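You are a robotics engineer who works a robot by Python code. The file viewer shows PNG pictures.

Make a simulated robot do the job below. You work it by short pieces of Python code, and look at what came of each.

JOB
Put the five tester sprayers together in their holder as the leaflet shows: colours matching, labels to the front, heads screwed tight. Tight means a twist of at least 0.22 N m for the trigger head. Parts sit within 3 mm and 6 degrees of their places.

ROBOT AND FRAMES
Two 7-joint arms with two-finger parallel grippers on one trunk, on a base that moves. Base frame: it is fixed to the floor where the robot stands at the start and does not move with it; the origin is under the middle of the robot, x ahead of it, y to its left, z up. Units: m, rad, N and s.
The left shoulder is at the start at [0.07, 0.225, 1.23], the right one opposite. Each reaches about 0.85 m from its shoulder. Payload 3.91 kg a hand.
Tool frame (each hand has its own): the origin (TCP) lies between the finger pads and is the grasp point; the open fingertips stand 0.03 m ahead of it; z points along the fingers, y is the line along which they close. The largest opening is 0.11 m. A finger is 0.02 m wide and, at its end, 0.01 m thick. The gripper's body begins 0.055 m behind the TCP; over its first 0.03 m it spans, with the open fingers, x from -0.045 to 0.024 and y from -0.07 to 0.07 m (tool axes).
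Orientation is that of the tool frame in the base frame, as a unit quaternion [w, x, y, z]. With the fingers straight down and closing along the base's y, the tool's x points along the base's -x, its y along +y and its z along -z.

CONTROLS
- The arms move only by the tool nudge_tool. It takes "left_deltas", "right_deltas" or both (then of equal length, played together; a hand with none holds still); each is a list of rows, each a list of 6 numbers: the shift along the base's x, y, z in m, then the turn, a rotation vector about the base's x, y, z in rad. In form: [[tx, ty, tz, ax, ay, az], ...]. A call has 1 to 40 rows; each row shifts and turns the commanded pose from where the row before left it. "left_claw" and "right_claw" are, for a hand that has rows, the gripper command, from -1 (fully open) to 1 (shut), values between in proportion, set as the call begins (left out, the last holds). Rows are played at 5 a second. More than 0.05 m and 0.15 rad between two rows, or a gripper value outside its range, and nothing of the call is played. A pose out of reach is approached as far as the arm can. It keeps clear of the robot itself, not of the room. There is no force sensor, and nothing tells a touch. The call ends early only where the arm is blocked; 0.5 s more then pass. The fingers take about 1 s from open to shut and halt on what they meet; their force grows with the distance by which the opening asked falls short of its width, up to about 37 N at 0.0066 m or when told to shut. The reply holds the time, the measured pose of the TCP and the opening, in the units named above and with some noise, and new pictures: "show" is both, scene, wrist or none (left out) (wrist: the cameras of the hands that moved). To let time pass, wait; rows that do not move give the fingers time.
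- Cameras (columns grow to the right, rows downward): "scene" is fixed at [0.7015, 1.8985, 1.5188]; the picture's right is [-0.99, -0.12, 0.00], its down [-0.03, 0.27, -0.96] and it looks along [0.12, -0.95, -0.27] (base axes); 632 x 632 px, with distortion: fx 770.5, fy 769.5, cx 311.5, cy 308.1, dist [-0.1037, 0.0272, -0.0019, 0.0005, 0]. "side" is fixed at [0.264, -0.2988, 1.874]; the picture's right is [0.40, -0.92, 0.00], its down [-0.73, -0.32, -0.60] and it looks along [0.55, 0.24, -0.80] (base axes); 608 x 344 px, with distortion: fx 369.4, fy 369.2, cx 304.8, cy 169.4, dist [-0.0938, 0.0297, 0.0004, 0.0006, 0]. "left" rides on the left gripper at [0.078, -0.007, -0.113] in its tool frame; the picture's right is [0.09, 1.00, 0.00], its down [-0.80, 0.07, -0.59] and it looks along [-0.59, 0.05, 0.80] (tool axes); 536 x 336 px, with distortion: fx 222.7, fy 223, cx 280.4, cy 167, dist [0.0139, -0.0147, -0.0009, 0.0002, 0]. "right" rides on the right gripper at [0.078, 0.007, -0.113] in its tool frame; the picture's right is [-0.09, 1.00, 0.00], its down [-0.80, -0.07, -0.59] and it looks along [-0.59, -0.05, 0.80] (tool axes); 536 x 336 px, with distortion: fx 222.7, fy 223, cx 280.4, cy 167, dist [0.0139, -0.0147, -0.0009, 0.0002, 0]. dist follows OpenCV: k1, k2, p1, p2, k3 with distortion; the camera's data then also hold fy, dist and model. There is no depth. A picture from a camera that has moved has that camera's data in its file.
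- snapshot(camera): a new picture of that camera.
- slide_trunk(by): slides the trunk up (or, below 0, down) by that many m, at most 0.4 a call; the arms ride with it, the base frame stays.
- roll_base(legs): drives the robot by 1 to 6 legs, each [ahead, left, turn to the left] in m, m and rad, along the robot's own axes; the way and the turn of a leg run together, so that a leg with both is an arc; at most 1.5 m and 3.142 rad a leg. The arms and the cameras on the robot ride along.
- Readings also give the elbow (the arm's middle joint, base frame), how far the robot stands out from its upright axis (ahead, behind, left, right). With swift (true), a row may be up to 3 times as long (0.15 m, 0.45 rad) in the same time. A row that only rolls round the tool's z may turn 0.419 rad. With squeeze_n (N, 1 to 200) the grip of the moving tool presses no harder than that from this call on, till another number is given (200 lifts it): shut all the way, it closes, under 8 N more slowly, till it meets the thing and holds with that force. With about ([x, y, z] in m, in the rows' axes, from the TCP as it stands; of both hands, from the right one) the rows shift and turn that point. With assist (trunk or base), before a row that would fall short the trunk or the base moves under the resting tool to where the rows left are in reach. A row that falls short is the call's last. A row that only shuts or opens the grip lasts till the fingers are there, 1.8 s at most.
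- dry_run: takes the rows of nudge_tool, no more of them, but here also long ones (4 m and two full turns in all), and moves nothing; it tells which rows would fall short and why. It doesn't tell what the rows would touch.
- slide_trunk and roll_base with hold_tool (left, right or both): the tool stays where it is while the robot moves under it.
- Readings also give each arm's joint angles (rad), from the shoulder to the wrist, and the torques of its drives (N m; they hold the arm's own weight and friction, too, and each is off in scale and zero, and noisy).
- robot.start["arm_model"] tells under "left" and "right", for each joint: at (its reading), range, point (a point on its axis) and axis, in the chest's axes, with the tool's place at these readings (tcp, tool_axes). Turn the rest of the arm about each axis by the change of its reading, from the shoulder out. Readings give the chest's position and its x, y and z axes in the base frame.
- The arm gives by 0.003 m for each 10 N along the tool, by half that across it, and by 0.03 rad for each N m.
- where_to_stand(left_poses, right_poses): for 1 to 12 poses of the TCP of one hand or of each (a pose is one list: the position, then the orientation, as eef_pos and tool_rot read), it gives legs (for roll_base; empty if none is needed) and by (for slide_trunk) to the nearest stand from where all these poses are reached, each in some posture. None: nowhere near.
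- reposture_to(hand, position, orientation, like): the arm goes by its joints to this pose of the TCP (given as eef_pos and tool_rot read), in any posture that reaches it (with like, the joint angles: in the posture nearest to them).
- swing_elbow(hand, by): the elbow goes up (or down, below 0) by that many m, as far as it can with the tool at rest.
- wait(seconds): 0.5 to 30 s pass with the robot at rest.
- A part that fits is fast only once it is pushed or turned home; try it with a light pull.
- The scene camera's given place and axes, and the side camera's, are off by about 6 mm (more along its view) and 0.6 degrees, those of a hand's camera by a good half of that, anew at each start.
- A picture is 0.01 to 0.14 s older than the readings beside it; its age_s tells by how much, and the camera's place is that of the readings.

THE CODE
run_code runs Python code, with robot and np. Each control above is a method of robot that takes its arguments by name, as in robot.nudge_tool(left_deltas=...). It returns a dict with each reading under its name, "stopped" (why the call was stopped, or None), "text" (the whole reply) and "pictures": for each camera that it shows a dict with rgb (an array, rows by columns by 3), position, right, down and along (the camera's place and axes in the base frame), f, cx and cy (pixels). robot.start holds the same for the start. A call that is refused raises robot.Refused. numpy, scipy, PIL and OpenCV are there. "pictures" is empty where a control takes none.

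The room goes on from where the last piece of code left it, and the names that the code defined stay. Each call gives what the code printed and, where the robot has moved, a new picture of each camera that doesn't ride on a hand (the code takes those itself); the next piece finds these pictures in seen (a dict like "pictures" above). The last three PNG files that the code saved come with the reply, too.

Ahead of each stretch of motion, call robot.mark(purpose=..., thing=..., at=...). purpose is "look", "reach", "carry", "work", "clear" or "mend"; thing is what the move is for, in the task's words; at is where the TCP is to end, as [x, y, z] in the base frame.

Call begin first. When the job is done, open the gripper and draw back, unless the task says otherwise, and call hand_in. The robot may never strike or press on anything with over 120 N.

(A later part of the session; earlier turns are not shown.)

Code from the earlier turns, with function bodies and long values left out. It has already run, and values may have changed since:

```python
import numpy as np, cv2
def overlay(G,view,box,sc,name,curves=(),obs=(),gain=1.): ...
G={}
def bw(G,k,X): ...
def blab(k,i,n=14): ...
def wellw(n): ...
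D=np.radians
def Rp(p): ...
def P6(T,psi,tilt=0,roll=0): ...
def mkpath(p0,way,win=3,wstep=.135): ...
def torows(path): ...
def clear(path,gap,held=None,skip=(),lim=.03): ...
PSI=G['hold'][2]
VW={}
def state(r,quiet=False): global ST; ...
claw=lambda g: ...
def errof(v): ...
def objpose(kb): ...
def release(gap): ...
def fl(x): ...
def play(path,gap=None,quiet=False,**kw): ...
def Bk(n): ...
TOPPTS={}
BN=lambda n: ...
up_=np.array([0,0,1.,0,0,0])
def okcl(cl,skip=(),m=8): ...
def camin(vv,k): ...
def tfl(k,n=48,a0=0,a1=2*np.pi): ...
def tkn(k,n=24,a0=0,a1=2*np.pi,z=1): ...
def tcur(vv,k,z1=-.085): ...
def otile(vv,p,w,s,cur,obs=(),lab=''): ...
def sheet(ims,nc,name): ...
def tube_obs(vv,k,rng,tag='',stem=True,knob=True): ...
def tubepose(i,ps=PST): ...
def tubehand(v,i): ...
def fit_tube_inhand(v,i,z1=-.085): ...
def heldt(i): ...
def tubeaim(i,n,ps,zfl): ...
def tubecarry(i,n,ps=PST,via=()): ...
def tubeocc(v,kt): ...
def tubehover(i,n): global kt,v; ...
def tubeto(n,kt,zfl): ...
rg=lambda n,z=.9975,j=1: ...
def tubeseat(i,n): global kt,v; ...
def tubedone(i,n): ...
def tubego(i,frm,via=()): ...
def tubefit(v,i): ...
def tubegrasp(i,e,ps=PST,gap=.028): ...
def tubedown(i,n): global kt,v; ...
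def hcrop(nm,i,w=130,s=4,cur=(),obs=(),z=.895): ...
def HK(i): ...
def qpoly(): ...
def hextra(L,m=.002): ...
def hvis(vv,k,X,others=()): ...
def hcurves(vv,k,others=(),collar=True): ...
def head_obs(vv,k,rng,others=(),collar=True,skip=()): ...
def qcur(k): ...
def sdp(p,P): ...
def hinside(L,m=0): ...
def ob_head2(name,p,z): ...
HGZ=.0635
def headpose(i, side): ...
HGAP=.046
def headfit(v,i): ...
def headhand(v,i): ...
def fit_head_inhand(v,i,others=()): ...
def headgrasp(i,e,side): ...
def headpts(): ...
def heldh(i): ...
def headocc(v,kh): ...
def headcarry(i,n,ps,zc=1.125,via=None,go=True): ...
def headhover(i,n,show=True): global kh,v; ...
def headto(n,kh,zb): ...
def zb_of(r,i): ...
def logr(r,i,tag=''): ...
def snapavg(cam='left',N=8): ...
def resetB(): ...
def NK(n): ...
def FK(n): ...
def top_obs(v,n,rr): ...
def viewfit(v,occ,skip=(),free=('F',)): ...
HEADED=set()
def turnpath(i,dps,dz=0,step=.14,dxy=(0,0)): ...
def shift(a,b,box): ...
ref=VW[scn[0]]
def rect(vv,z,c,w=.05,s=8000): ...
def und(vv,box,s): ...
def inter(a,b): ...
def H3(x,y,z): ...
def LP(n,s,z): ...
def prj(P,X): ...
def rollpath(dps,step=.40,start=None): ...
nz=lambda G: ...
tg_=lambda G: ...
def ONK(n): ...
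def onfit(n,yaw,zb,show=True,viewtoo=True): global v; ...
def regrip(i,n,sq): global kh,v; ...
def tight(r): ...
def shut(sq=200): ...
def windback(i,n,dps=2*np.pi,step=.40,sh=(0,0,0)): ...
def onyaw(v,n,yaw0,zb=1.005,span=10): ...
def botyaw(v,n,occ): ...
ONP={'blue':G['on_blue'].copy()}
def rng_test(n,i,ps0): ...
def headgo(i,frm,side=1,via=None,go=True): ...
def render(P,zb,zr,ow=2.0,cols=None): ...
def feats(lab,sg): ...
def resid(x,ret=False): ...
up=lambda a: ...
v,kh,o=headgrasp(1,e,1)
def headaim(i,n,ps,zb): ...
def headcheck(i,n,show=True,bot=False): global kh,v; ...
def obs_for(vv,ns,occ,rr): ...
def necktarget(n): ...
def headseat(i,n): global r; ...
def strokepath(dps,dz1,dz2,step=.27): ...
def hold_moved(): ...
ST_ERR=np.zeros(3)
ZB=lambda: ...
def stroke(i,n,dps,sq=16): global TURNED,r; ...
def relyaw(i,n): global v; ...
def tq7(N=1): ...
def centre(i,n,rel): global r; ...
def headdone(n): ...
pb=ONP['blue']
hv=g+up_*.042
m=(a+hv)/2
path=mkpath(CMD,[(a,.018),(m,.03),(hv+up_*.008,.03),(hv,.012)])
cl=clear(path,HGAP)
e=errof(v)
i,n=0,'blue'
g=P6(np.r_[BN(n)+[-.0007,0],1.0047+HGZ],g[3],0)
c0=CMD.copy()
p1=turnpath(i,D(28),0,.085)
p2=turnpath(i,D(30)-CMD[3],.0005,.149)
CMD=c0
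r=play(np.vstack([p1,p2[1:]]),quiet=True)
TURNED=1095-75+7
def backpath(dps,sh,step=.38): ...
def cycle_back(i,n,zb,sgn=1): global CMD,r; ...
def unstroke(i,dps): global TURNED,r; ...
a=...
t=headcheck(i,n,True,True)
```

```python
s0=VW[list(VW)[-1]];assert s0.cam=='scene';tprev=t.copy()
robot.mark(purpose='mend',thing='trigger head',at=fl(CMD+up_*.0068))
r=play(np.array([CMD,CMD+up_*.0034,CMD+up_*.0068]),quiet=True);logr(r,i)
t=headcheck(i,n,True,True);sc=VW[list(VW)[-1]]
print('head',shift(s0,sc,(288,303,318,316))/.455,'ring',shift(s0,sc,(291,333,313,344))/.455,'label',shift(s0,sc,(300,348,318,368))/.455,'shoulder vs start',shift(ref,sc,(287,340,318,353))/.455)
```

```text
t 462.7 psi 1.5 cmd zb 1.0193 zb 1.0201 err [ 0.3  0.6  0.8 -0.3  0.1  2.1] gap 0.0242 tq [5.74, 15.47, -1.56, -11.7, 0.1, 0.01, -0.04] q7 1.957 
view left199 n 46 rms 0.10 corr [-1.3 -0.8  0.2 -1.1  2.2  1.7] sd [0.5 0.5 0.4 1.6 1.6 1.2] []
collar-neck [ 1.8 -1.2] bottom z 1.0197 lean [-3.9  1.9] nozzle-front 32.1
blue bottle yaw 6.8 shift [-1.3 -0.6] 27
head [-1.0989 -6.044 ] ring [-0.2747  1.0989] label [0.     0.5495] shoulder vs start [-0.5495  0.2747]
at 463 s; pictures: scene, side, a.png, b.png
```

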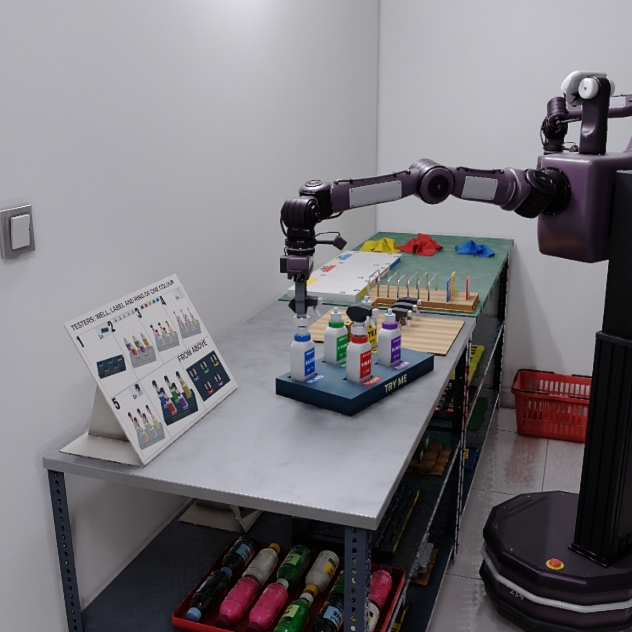

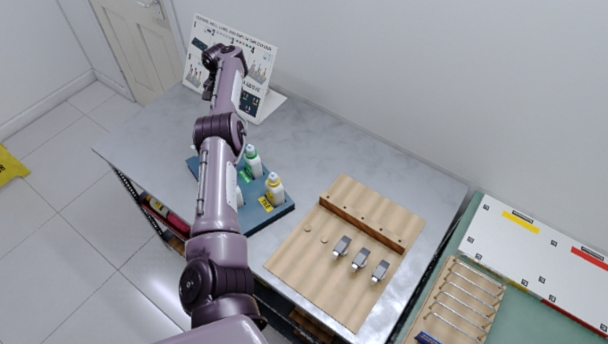

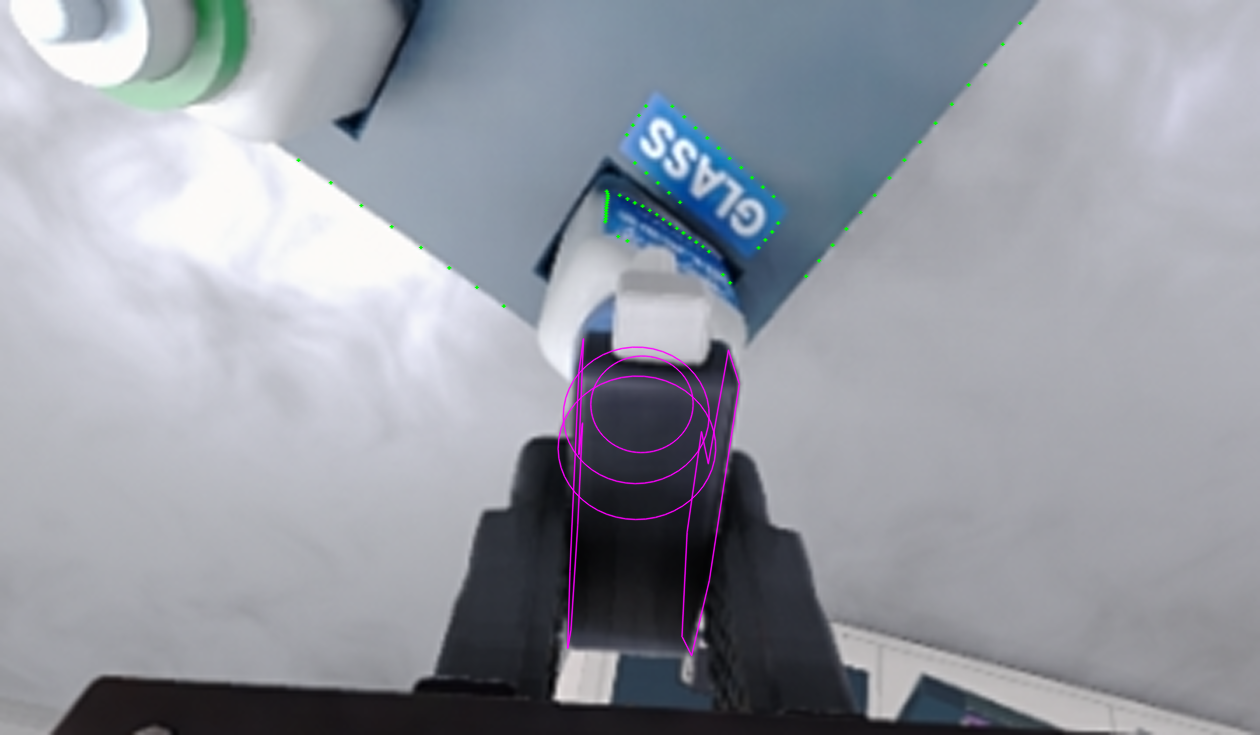

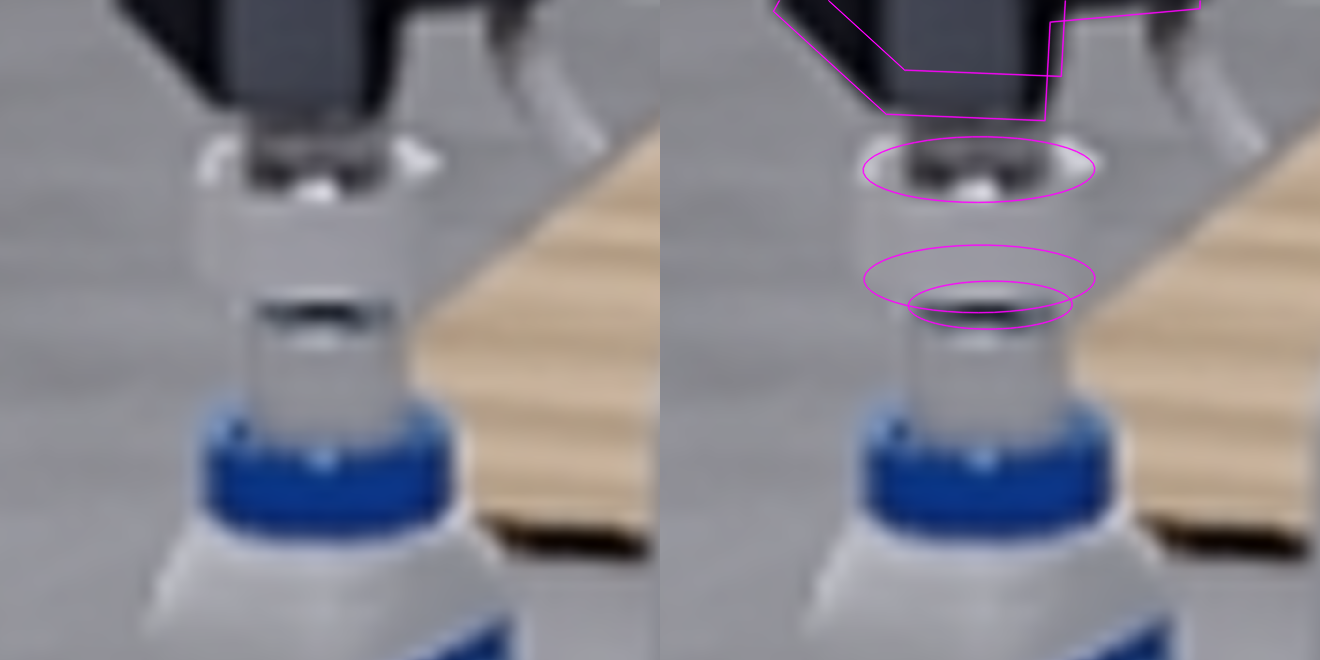

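```python
G['B_blue'][:2]=wellw('blue')[:2]+[-.00035,-.00035];G['F_blue'][:]=0
d=BN(n)-t[:2]
robot.mark(purpose='mend',thing='trigger head',at=fl(headto(n,kh,1.0135)))
r=play(turnpath(i,D(19.2-32.1),-.0003,.12,dxy=d),quiet=True);logr(r,i)
t=headcheck(i,n,False,True)
_mark=robot.mark
def headseat(i,n,purpose='carry'):
    global r
    robot.mark(purpose=purpose,thing='trigger head',at=fl(headto(n,kh,1.0135)))
    for k in range(3):
        R,t=objpose(kh);d=necktarget(n)-t[:2];print('to go',(d*1000).round(2))
        if np.linalg.norm(d)<.00055:break
        a=CMD.copy();a[:2]+=d*(1.15 if k==0 else 1.0);a[2]+=max(min(1.0192-t[2],0),-.002) if k==0 else 0
        r=play(np.array([CMD,a]),quiet=True);logr(r,i);headcheck(i,n,False)
    R,t=objpose(kh);d=necktarget(n)-t[:2];assert np.linalg.norm(d)<.0008,d
    a=CMD.copy();a[:2]+=d*.6;dz=1.0115-t[2]
    r=play(np.array([CMD]+[a+up_*dz*f for f in(.25,.5,.75,1)]),quiet=True);logr(r,i)
    return headcheck(i,n,True,True)
t=headseat(i,n,'mend')
```

```text
t 463.5 psi -11.4 cmd zb 1.0190 zb 1.0190 err [ 0.1  0.2  0.  -0.7 -4.8 -0.2] gap 0.0242 tq [6.66, 17.0, -1.72, -11.0, -0.03, -0.02, -0.09] q7 1.747 
view left201 n 108 rms 0.25 corr [-1.1  0.2  0.  -0.2 -2.1  8.8] sd [0.5 0.3 0.2 1.1 1.5 0.8] [('flgreen', 39, -0.04), ('nkgreen', 7, 0.02), ('nkgreen', 7, -0.05)]
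collar-neck [-0.4  0.2] bottom z 1.0198 lean [1.8 4.4] nozzle-front 19.7
blue bottle yaw 5.8 shift [-1.3 -0.5] 29
to go [ 0.39 -0.15]
 t 464.5 psi -11.4 cmd zb 1.0106 zb 1.0126 err [ 0.5 -0.4  2.   0.4 -0.3  3.1] gap 0.0242 tq [5.67, 14.71, -0.98, -9.25, 0.06, 0.05, 0.01] q7 1.759 
view left202 n 97 rms 0.24 corr [-0.3 -0.2 -1.  -1.1 -0.5  1.8] sd [0.5 0.3 0.2 1.1 1.5 0.8] [('flgreen', 38, -0.04), ('nkgreen', 5, 0.02), ('nkgreen', 6, -0.02)]
collar-neck [-0.3  0.1] bottom z 1.0130 lean [-1.3 -0.1] nozzle-front 19.4
blue bottle yaw 6.5 shift [-1.4 -0.6] 28
at 465 s; pictures: scene, side, a.png, b.png
```

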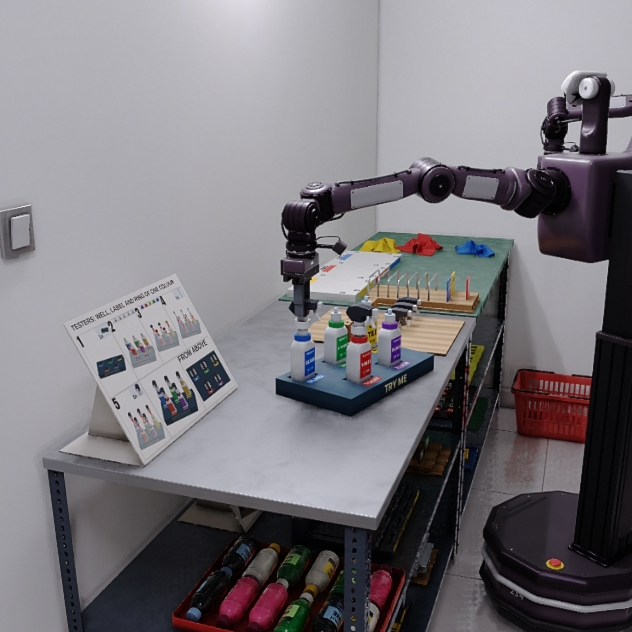

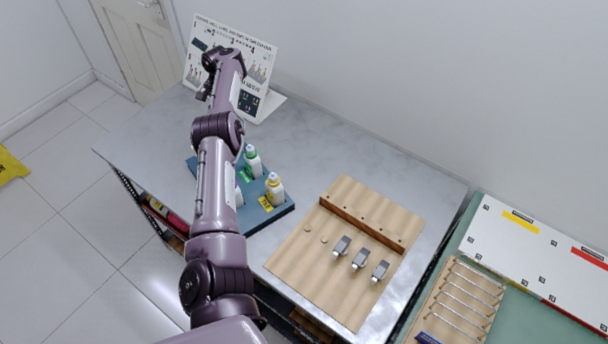

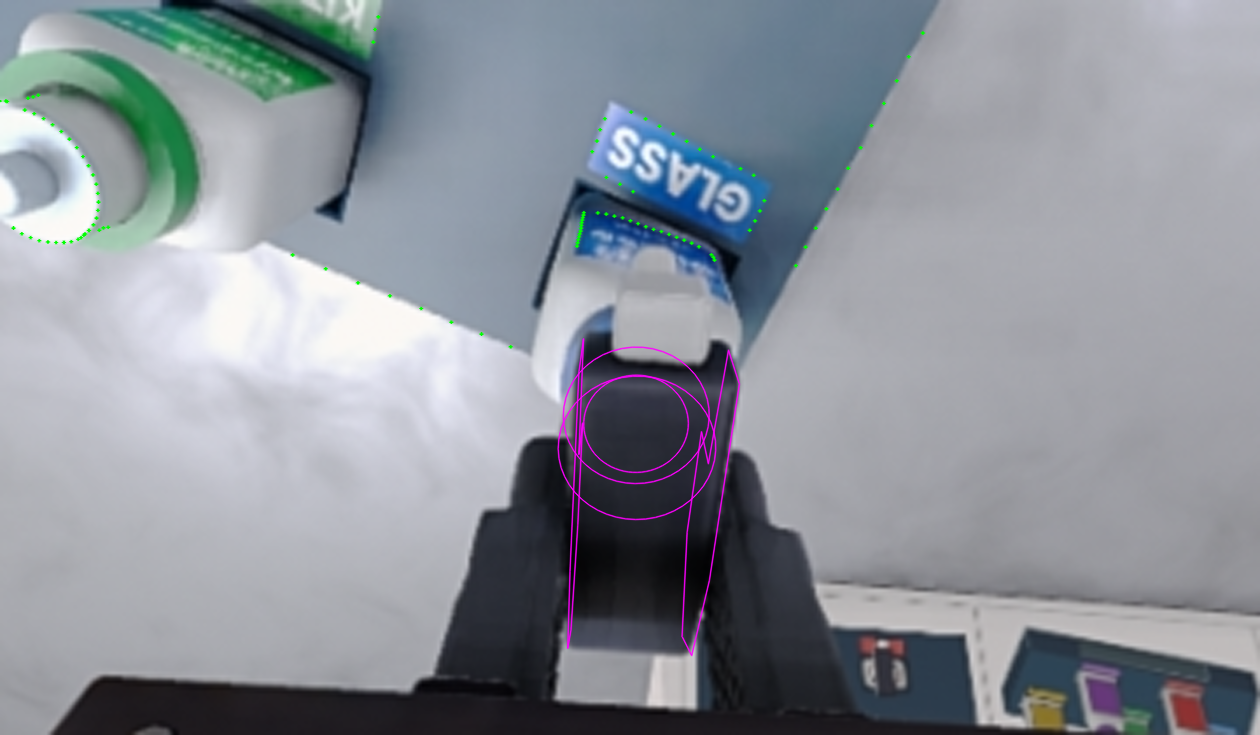

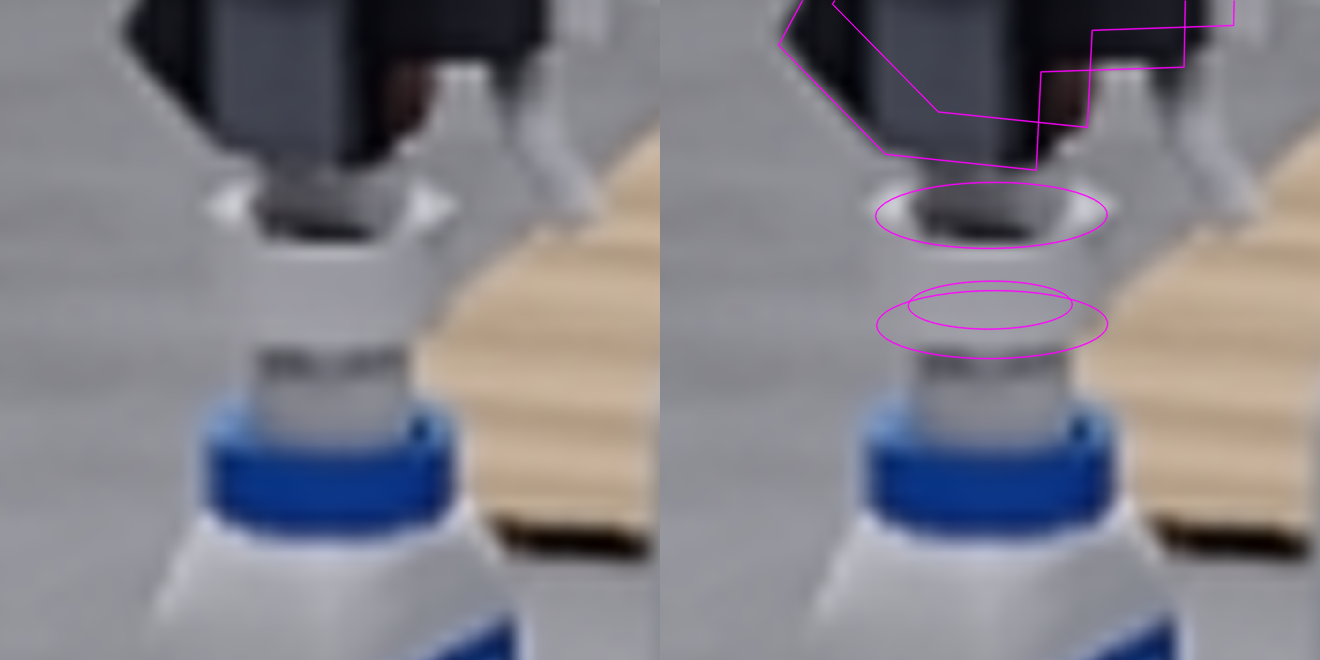

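```python
def screw(i,n,lo=-330,purpose='work'):
    global TURNED,r
    robot.mark(purpose=purpose,thing='trigger head',at=fl(CMD-up_*.003))
    ST_ERR[:]=0;TURNED=np.degrees(CMD[3])-lo
    r=play(strokepath(D(lo)-CMD[3],-.001,-.0007),quiet=True);logr(r,i,'%.0f'%TURNED)
    t=headcheck(i,n,False);assert t[2]<1.0122 and r['left_joint torques'][6]>-.2,t
    for k in range(2):
        cycle_back(i,n,ZB());stroke(i,n,-2*np.pi);hm=hold_moved();print(hm)
        assert r['left_joint torques'][6]>-.2 and r['left_finger_gap']<.0256 and np.abs(hm).max()<1.5
    cycle_back(i,n,ZB())
def tighten(i,n,purpose='work'):
    global TURNED,r,CMD
    robot.mark(purpose=purpose,thing='trigger head',at=fl(CMD))
    c0=CMD.copy();p1=turnpath(i,D(-24)-CMD[3],-.0006,.149);CMD=p1[-1].copy();p2=turnpath(i,-D(13),0,.06);CMD=c0
    r=play(np.vstack([p1,p2[1:]]),quiet=True,squeeze_n=25);TURNED=1085;logr(r,i);hy,by,o=relyaw(i,n)
    for k in range(5):
        q=r['left_joint torques'][6]
        if q<-.44:break
        r=play(turnpath(i,-D(np.clip((q+.50)/.036,2,5)),0,.14),quiet=True);logr(r,i);hy,by,o=relyaw(i,n)
    assert r['left_joint torques'][6]<-.42
    return hy,by
def centre(i,n,rel):
    global r
    want=(rel+.3)*.6-.6
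    r=play(turnpath(i,D(want)-((CMD[3]-PSI+np.pi)%(2*np.pi)-np.pi),0,.09),quiet=True);logr(r,i);hy,by,o=relyaw(i,n)
    overlay(G,v,(220,30,350,200),5,'a.png',qcur(ONK(n))[:2]+[blab(Bk(n),j) for j in range(4)],o);print(hold_moved());return hy,by
screw(i,n,purpose='mend');hy,by=tighten(i,n,'mend');hy,by=centre(i,n,hy-by)
```

```text
319 t 469.3 psi -330.0 cmd zb 1.0089 zb 1.0102 err [ 0.2 -0.   1.2 -2.7  1.1  3.2] gap 0.0242 tq [3.46, 14.59, -0.48, -9.61, 0.07, 0.07, -0.11] q7 -2.438 
view left204 n 45 rms 0.16 corr [-0.6 -0.5 -1.1 -1.8 -0.6  5.8] sd [0.4 0.4 0.4 1.6 1.5 1.2] []
collar-neck [-0.1 -0.6] bottom z 1.0106 lean [-2.3 -1.4] nozzle-front 60.7
open 0.1098 t 470.8
back t 475.0 shift [ 0.7 -0.6  1.4] err [ 0.  -0.9  0.4 -0.5 -1.3  4.6] off [ 0.  -0.9  0.4] q [-0.871, 1.883, -0.499, 0.396, -0.747, 1.309, 2.449] {'Hblue': 8, 'Hred': 30}
gap 0.0242 t 476.3 [5.63, 14.71, -1.52, -11.43, 0.14, 0.01, -0.07]
ih0 [-0.5  0.4 64.1  1.1  0.9 -0.4]
679 t 481.7 psi -330.0 cmd zb 1.0074 zb 1.0078 err [-0.3  1.1  0.3 -1.9 -1.2  6.9] gap 0.0247 tq [4.25, 17.15, -0.6, -10.56, 0.25, -0.54, -0.05] q7 -2.436 
(array([0., 0.]), array([0., 0.]))
open 0.1101 t 483.0
back t 487.1 shift [-0.   0.9 -0.4] err [ 0.1  1.5  0.3  4.3 -3.7  3.5] off [0.1 1.8 0.2] q [-0.888, 1.874, -0.49, 0.389, -0.717, 1.314, 2.475] {'Hblue': 8, 'Hred': 29}
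gap 0.0244 t 488.3 [6.45, 15.5, -1.7, -11.07, -0.03, 0.12, -0.06]
ih0 [-0.   0.5 63.8  0.  -1.4 -2.2]
1039 t 493.7 psi -330.0 cmd zb 1.0046 zb 1.0044 err [-0.8  0.7 -0.2  5.2 -3.3  4.1] gap 0.0245 tq [4.02, 18.1, -0.63, -11.35, 0.11, -0.1, -0.02] q7 -2.478 
(array([0., 0.]), array([0., 0.]))
open 0.11 t 494.9
back t 499.0 shift [-0.1 -1.8 -0.2] err [ 0.1  0.4 -1.2  2.9 -3.3  3.9] off [ 0.1 -0.2 -1.4] q [-0.852, 1.881, -0.517, 0.419, -0.707, 1.297, 2.491] {'Hblue': 8, 'Hred': 28}
gap 0.0242 t 500.3 [5.98, 17.11, -1.06, -11.86, 0.19, 0.04, -0.04]
ih0 [-0.8  0.2 62.9 -1.3  2.8 -3.2]
 t 503.1 psi -37.0 cmd zb 1.0040 zb 1.0045 err [-1.2  0.6  0.6  9.9 -6.4 -1.5] gap 0.0247 tq [6.57, 21.23, -0.54, -12.4, 0.57, -0.02, -0.26] q7 1.534 
view left210 n 149 rms 0.19 corr [-0.2  0.8  0.9 -0.4 -0.5  0.5] sd [0.3 0.3 0.2 1.2 0.8 0.5] [('flgreen', 40, 0.01), ('nkgreen', 3, 0.31), ('nkgreen', 5, -0.24)]
collar-neck [-0.1 -0.2] bottom z 1.0047 lean [ 6.2 -5.8] nozzle-front -5.6
blue head-neck [ 0.4 -0.2] zb 1.0049 nozzle-front -5.0 inliers 40
blue bottle yaw -7.7 shift [-0.9  0.1] 42
  >> head -5.0 bottle -7.7 rel 2.7
 t 503.6 psi -42.0 cmd zb 1.0040 zb 1.0034 err [-0.6  0.4 -0.6 24.1 -4.8  2.7] gap 0.0247 tq [6.9, 22.05, -0.43, -12.37, 0.87, -0.12, -0.46] q7 1.47 
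view left211 n 141 rms 0.19 corr [-1.6  0.5 -1.2 -0.5  0.1  2.1] sd [0.3 0.4 0.2 1.2 0.8 0.5] [('flgreen', 39, 0.02), ('nkgreen', 4, 0.08), ('nkgreen', 3, -0.14)]
collar-neck [-0.3 -0.3] bottom z 1.0046 lean [ 3.7 -7.2] nozzle-front -9.8
blue head-neck [ 0.1 -0.2] zb 1.0048 nozzle-front -8.9 inliers 41
blue bottle yaw -7.7 shift [-0.8  0.2] 43
  >> head -8.9 bottle -7.7 rel -1.2
 t 504.5 psi -31.8 cmd zb 1.0040 zb 1.0046 err [-0.2 -0.5  0.6  4.1 -2.8  3.5] gap 0.0247 tq [5.69, 20.47, -0.58, -12.26, 0.27, -0.1, -0.06] q7 1.583 
view left212 n 138 rms 0.19 corr [-0.   0.7 -1.4 -1.6  5.4 -3.1] sd [0.3 0.3 0.2 1.1 0.9 0.6] [('flgreen', 40, -0.01), ('nkgreen', 4, 0.13), ('nkgreen', 6, -0.04)]
collar-neck [ 0.3 -1. ] bottom z 1.0051 lean [ 4.5 -5.7] nozzle-front -1.1
blue head-neck [ 0.9 -0.9] zb 1.0051 nozzle-front -0.4 inliers 41
blue bottle yaw 0.3 shift [-0.4 -0.6] 42
  >> head -0.4 bottle 0.3 rel -0.7
(array([0., 0.]), array([0., 0.]))
at 504 s; pictures: scene, side, a.png
```

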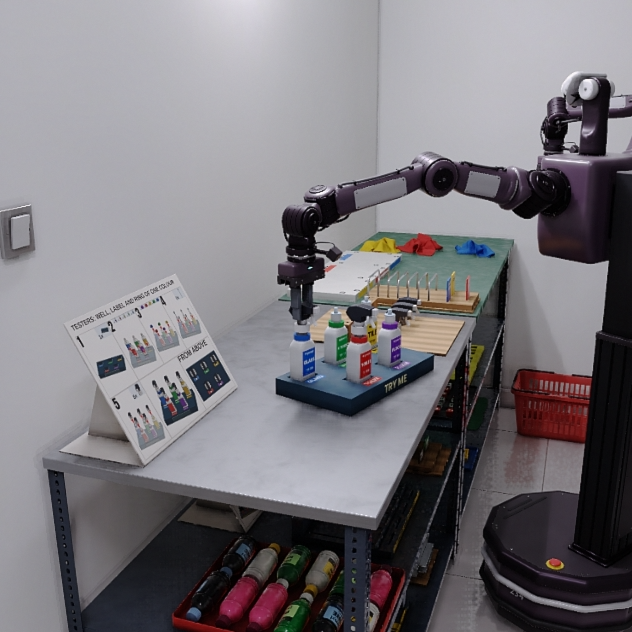

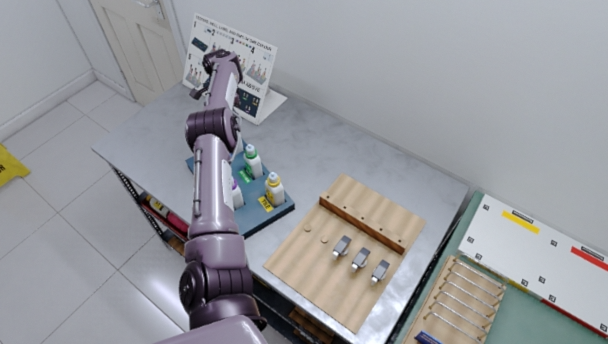

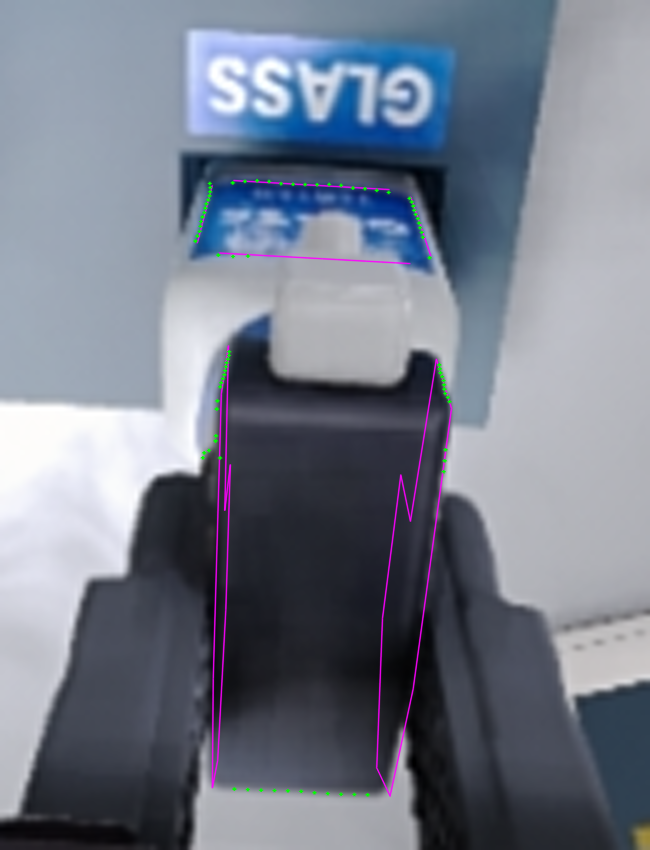

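```python
headdone('blue')
v,e=headgo(2,'blue')
def rng2(n,i,ps0,side=1):
    g=headpose(i,side);w=P6(np.r_[BN(n),1.075],ps0,0)
    pre=[g,g+up_*.1,np.r_[(g[:2]+w[:2])/2,1.125,(g[3]+w[3])/2,0,0],w+up_*.05,w]
    for a in(-240,-270,-285,-300,-315,-330):
        seq=pre+[np.r_[w[:3],w[3]+(D(a)-w[3])*f,0,0] for f in np.linspace(0,1,13)[1:]]+[np.r_[w[:3],D(a)+2*np.pi*f,0,0] for f in np.linspace(0,1,13)[1:]]
        print(a,robot.dry_run(left_deltas=torows(np.vstack([CMD]+seq)))['text'][:170])
rng2('purple',2,D(-17.5))
```

```text
21 {'H2': 17, 'H3': 22, 'Bblue': 12, 'Hblue': 10}
open 0.0454
t 510.4 rows 20 stop None gap 0.0454 err [ 1.1 -2.  -0.1 -0.5 -3.1  0.6] chest z 1.2789
  q [-0.634, 2.128, 0.206, 1.995, -0.941, 0.209, 2.887] tq [12.53, 7.95, 5.56, -2.28, -0.05, -0.02, -0.08]
hh2 [ 731.6 -217.8 2914. ] err [ 0.6 -2.5 -0.6  0.2 -3.  -0. ] n 176 rms 0.24
-240 left hand would fall short: row 28, 29 (row 28: joint 5, 7 at its end (1 is at the shoulder); short by 0.001 m and 0.471 rad; another posture of the arm reaches the last 
-270 left hand would fall short: row 29 (row 29: joint 5, 7 at its end (1 is at the shoulder); short by 0.001 m and 0.471 rad; another posture of the arm reaches the last pose
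-285 left hand would fall short: row 29 (row 29: joint 5, 7 at its end (1 is at the shoulder); short by 0.001 m and 0.227 rad; another posture of the arm reaches the last pose
-300 every row is in reach
-315 left hand would fall short: row 17 (row 17: joint 2, 7 at its end (1 is at the shoulder); short by 0.001 m and 0.105 rad; another posture of the arm reaches the last pose
-330 left hand would fall short: row 17, 18 (row 17: joint 2, 7 at its end (1 is at the shoulder); short by 0.002 m and 0.349 rad; another posture of the arm reaches the last
at 510 s; pictures: scene, side, a.png
```

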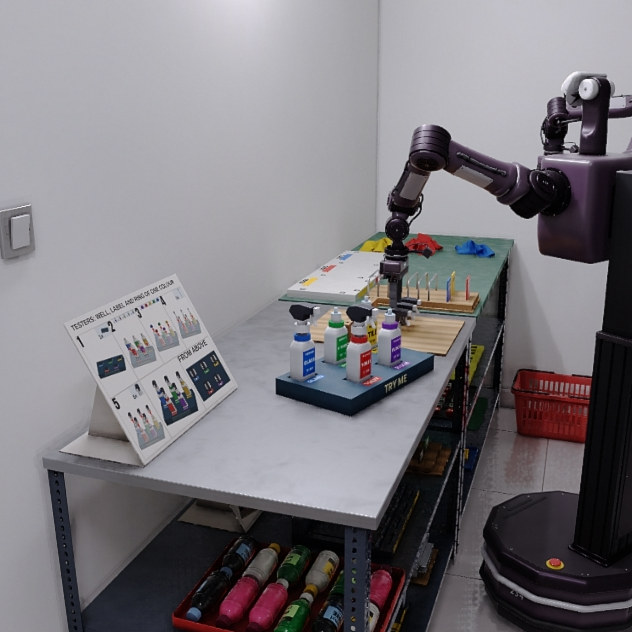

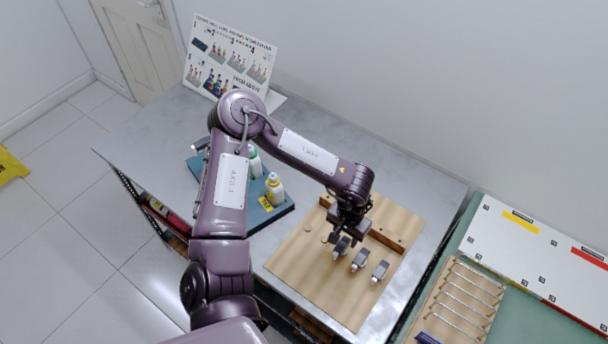

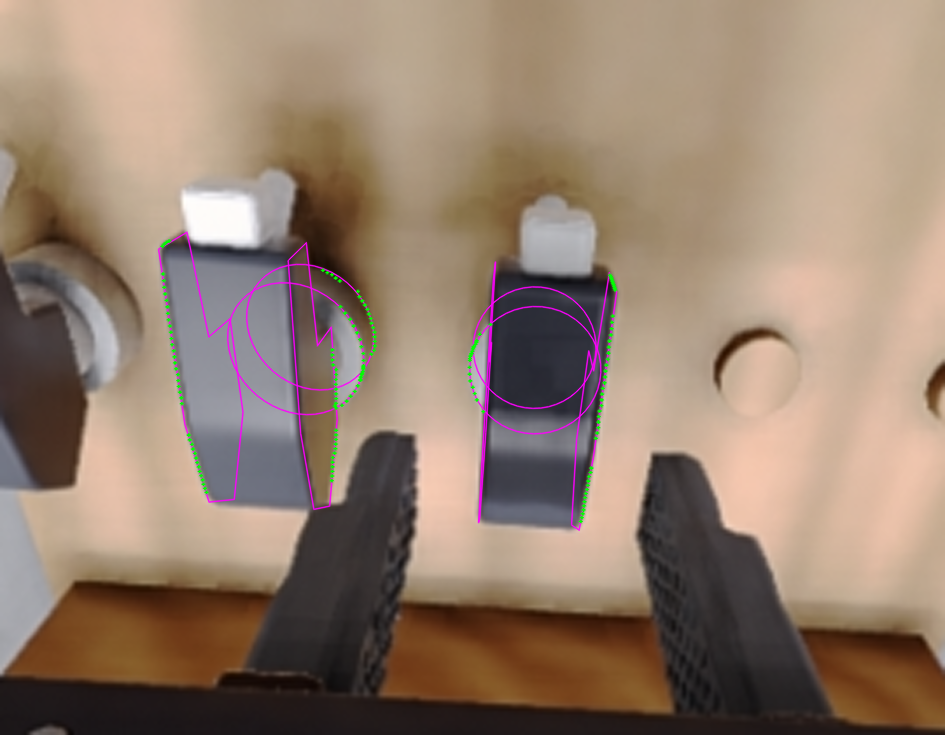

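```python
i,n=2,'purple'
v,kh,o=headgrasp(i,e,1)
r=headcarry(i,n,PSI+D(13));t=headcheck(i,n,bot=True)
```

```text
t 511.9 rows 6 stop None gap 0.0454 err [ 0.3  0.   0.3  4.3 -5.1  0.8] chest z 1.2792
  q [-0.789, 2.149, 0.215, 1.95, -0.827, 0.148, 2.889] tq [12.85, 7.42, 5.22, -1.84, 0.0, -0.04, 0.0]
gap 0.0246 t 513.1 [12.91, 7.77, 5.6, -2.05, 0.06, 0.04, -0.07]
ih2 [-0.2  0.4 64.1 -0.1  3.   0.1] [0.3 0.1 0.3 2.8 5.1 4. ] [('eAB+', 10, 0.26, 0.13), ('eAB-', 10, -0.11, 0.14), ('xG', 11, 0.03, 0.14), ('eHA+', 4, -0.4, 0.25), ('eHA-', 4, 0.1, 0.12), ('cb', 5, 0.14, 0.36), ('cs', 4, -0.57, 0.26), ('ct', 4, 0.1, 0.45)]
19 {'H3': 23, 'Bpurple': 25, '*H3': 30, '*board': -1, '*Bpurple': 4}
t 517.6 rows 18 stop None gap 0.0246 err [1.5 0.8 0.4 2.6 0.1 4.3] chest z 1.2802
  q [0.674, 2.412, -1.211, 1.834, -1.079, 0.513, 1.749] tq [-0.55, 12.42, 6.12, -5.73, -0.03, 0.06, -0.03]
view left216 n 136 rms 0.21 corr [-0.1 -0.3 -0.1 -0.1  2.7  1.1] sd [0.3 0.4 0.2 1.4 0.9 0.6] [('flyellow', 18, 0.01), ('nkyellow', 7, 0.09), ('nkyellow', 5, 0.12)]
collar-neck [ 0.8 -0.1] bottom z 1.0218 lean [ 1.3 -2.5] nozzle-front 13.1
purple bottle yaw 0.9 shift [-1.1 -0.7] 32
at 518 s; pictures: scene, side, a.png, b.png
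```

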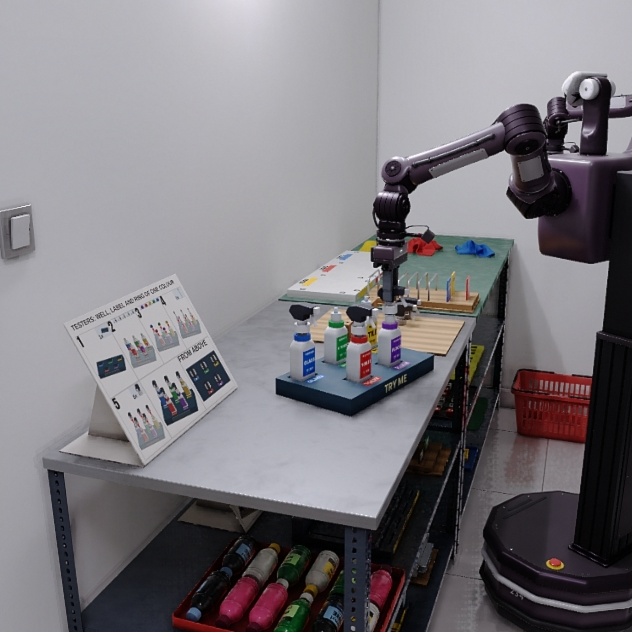

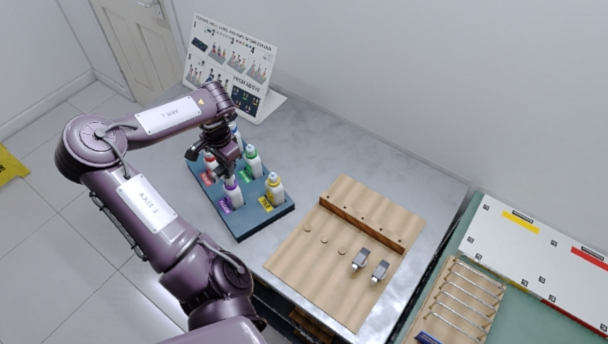

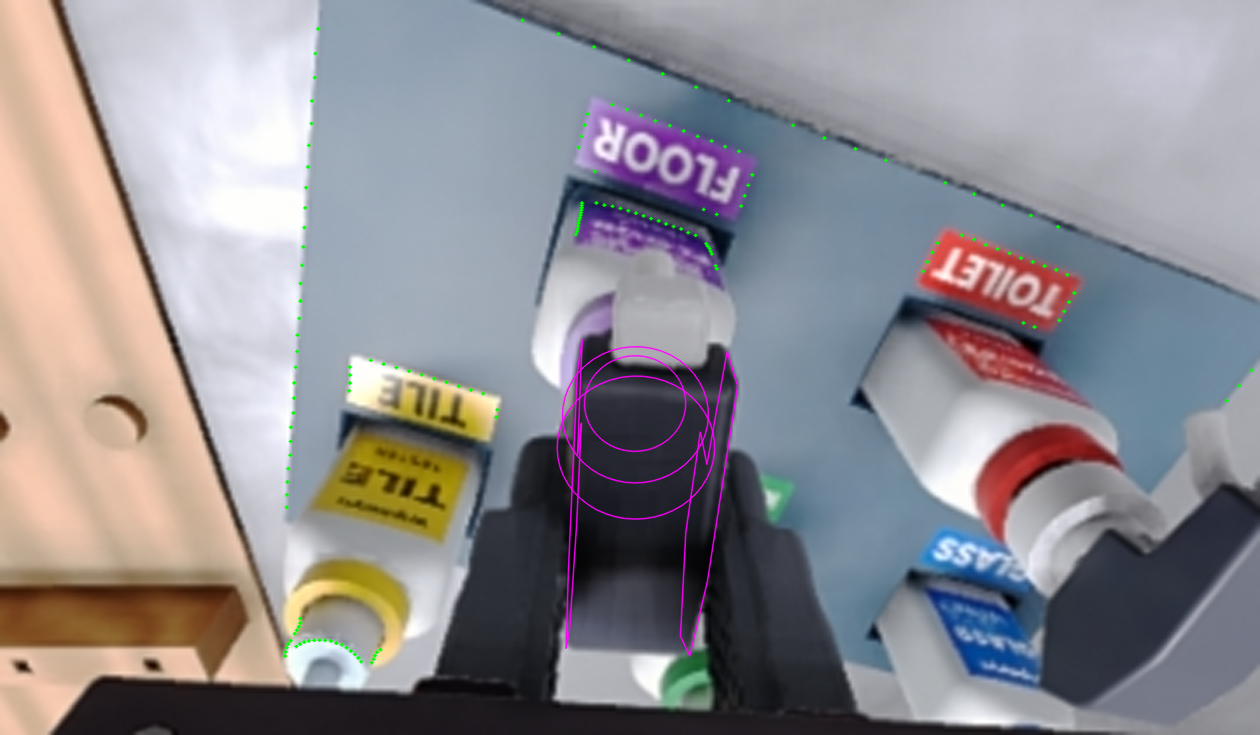

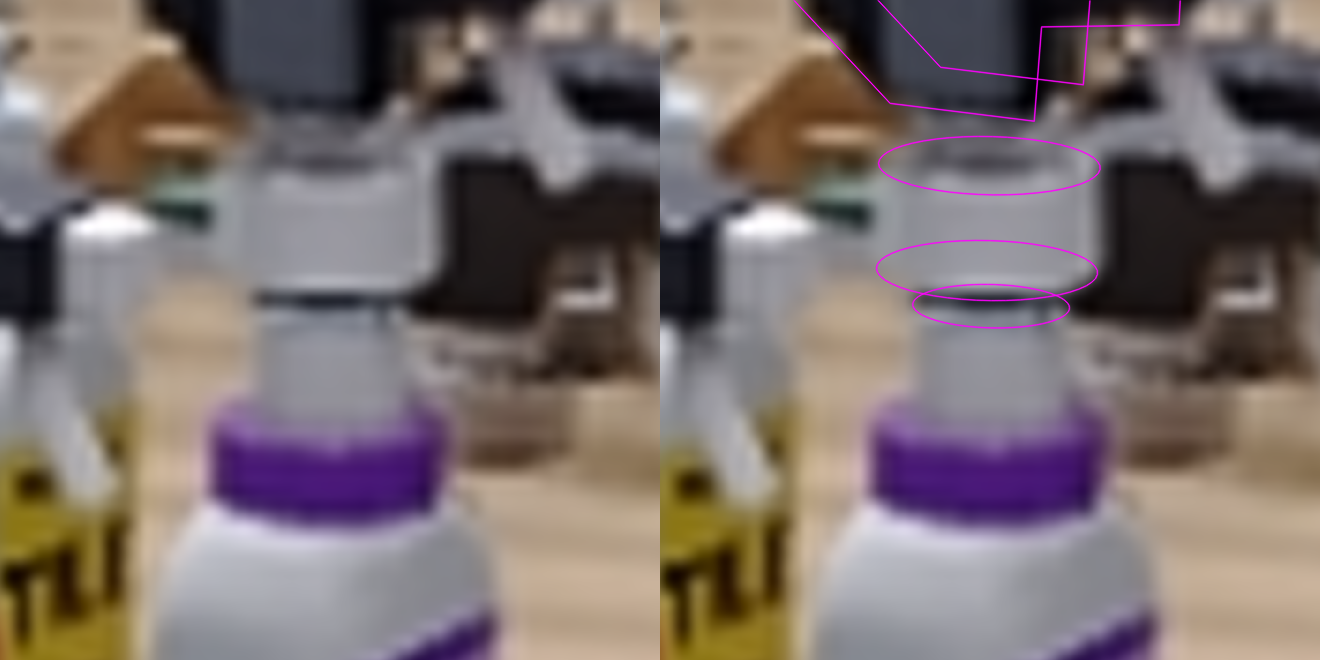

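```python
t=headseat(i,n)
def window(lo):
    global CMD
    c0=CMD.copy();p1=strokepath(D(lo)-CMD[3],-.001,-.0007,.4);CMD=p1[-1].copy();p2=backpath(2*np.pi,np.zeros(3),.4);CMD=c0
    return robot.dry_run(left_deltas=torows(np.vstack([p1,p2[1:]])))['text'][:140]
for lo in(-294,-297,-300,-303,-306,-309,-312):print(lo,window(lo))
```

```text
to go [-0.79  0.14]
 t 518.2 psi -17.6 cmd zb 1.0195 zb 1.0197 err [ 0.2 -0.   0.2  1.9 -1.   3.2] gap 0.0246 tq [-0.17, 12.29, 5.89, -5.28, 0.07, -0.05, -0.04] q7 1.751 
view left218 n 154 rms 0.18 corr [-0.1  0.9  0.2  2.3  0.7  1. ] sd [0.3 0.4 0.2 1.4 0.8 0.6] [('flyellow', 14, 0.04), ('nkyellow', 7, 0.03), ('nkyellow', 4, 0.22)]
collar-neck [ 0.2 -0.3] bottom z 1.0204 lean [ 1.4 -2.2] nozzle-front 13.1
to go [-0.22  0.25]
 t 519.3 psi -17.6 cmd zb 1.0106 zb 1.0132 err [0.  0.2 2.6 0.6 2.8 5.9] gap 0.0246 tq [-0.64, 11.64, 4.72, -4.16, 0.06, 0.11, -0.03] q7 1.756 
view left219 n 112 rms 0.14 corr [-0.1 -0.2 -0.5 -1.1 -0.5  3.6] sd [0.3 0.4 0.2 1.5 0.9 0.6] [('nkyellow', 4, 0.06)]
collar-neck [-0.6  0.3] bottom z 1.0132 lean [-1.6 -3.4] nozzle-front 13.1
purple bottle yaw 0.8 shift [-1.5 -0.4] 31
-294 left hand would fall short: row 32 (row 32: joint 5, 7 at its end (1 is at the shoulder); short by 0.001 m and 0.07 rad; another posture of 
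-297 every row is in reach
-300 every row is in reach
-303 every row is in reach
-306 every row is in reach
-309 every row is in reach
-312 left hand would fall short: row 15 (row 15: joint 2, 7 at its end (1 is at the shoulder); short by 0.001 m and 0.052 rad; another posture of
at 519 s; pictures: scene, side, a.png, b.png
```

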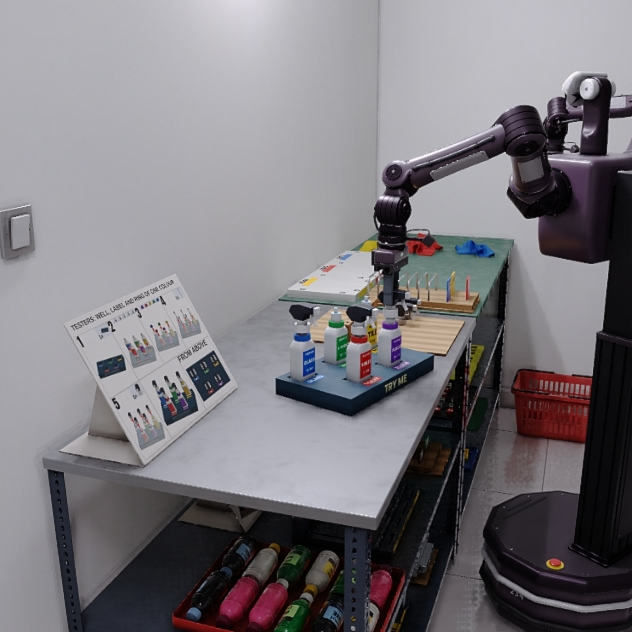

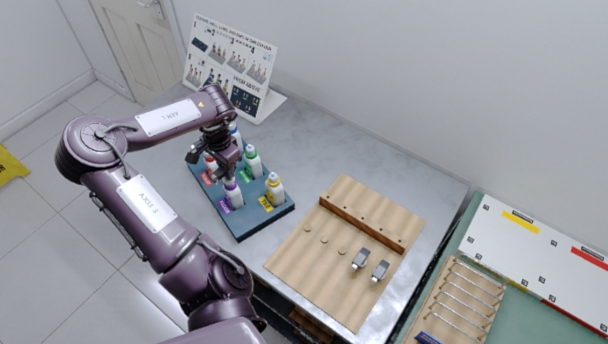

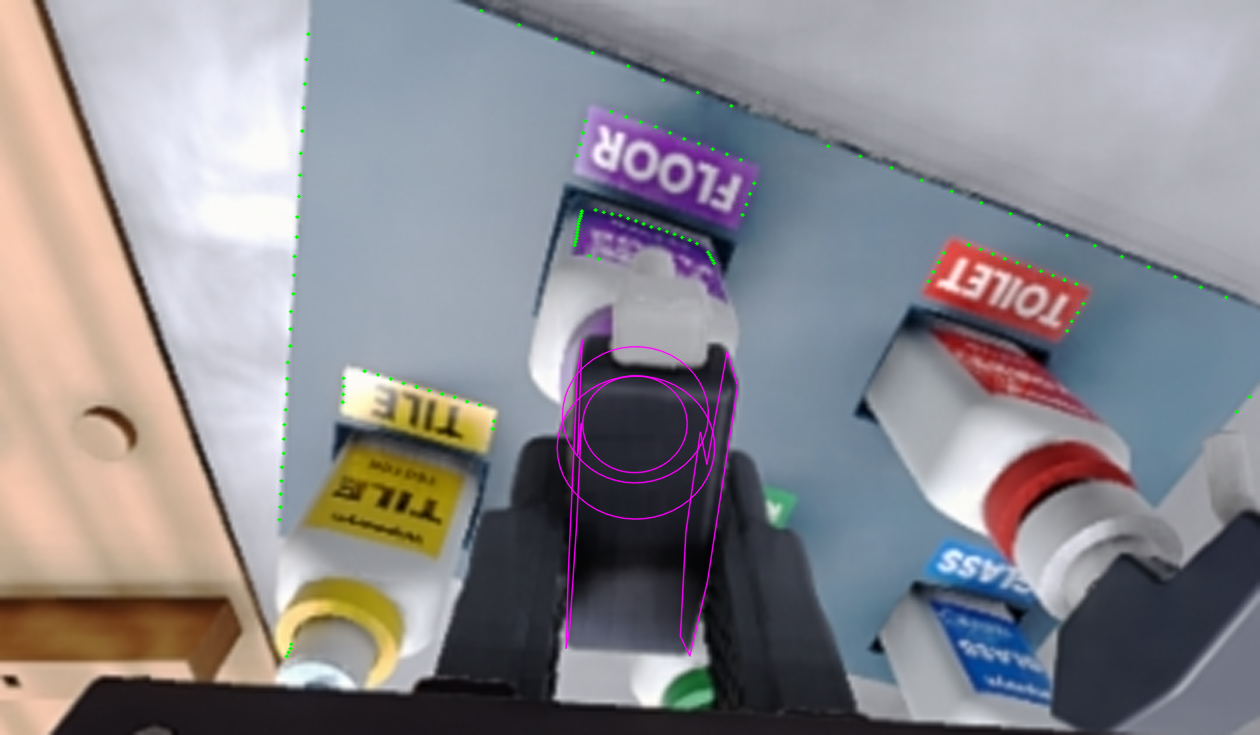

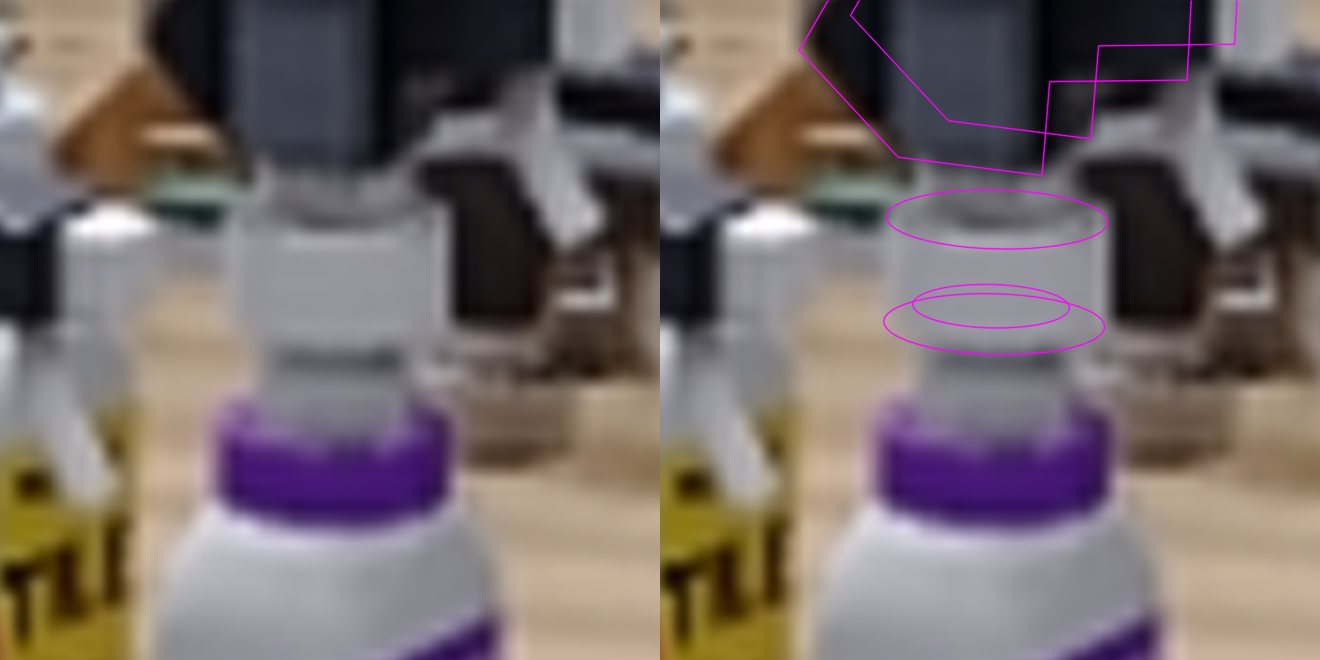

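```python
lo=-303
robot.mark(purpose='work',thing='trigger head',at=fl(CMD-up_*.003))
ST_ERR[:]=0;TURNED=np.degrees(CMD[3])-lo
r=play(strokepath(D(lo)-CMD[3],-.0003,-.0007,.25),quiet=True);logr(r,i,'%.0f'%TURNED);print(r['left_joint angles'])
t=headcheck(i,n,False);print(hold_moved());assert t[2]<1.0122 and r['left_joint torques'][6]>-.2 and abs((r['m']-CMD)[3])<.03,t
cycle_back(i,n,ZB())
```

```text
285 t 524.0 psi -303.0 cmd zb 1.0096 zb 1.0106 err [ 0.5 -0.4  0.9  3.3  7.5  7.5] gap 0.0246 tq [2.5, 13.68, 1.56, -6.33, 0.5, 0.46, -0.11] q7 -2.913 
[0.15, 2.567, -1.292, 1.911, -0.393, 0.668, -2.913]
view left221 n 140 rms 0.22 corr [-1.4  0.4  0.5 -2.9 -3.6 11.3] sd [0.4 0.4 0.2 1.2 1.1 0.9] [('flgreen', 29, -0.01), ('nkgreen', 8, 0.27), ('nkgreen', 6, -0.0), ('flyellow', 29, 0.01), ('nkyellow', 5, -0.24)]
collar-neck [-0.3 -0.8] bottom z 1.0106 lean [ 1.1 -4.2] nozzle-front 88.3
(array([0., 0.]), array([0., 0.]))
open 0.11 t 525.1
back t 529.2 shift [ 1.7 -0.1  0.9] err [ 0.  -0.8  0.4  3.5  0.2  5. ] off [ 0.  -0.8  0.4] q [0.916, 2.32, -1.243, 1.789, -1.3, 0.377, 2.972] {'Hpurple': 8}
gap 0.0241 t 530.7 [-1.59, 9.8, 7.46, -4.79, 0.14, 0.06, -0.05]
ih2 [ 0.3  0.3 63.4 -2.2  0.8 -0.5]
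at 531 s; pictures: scene, side
```

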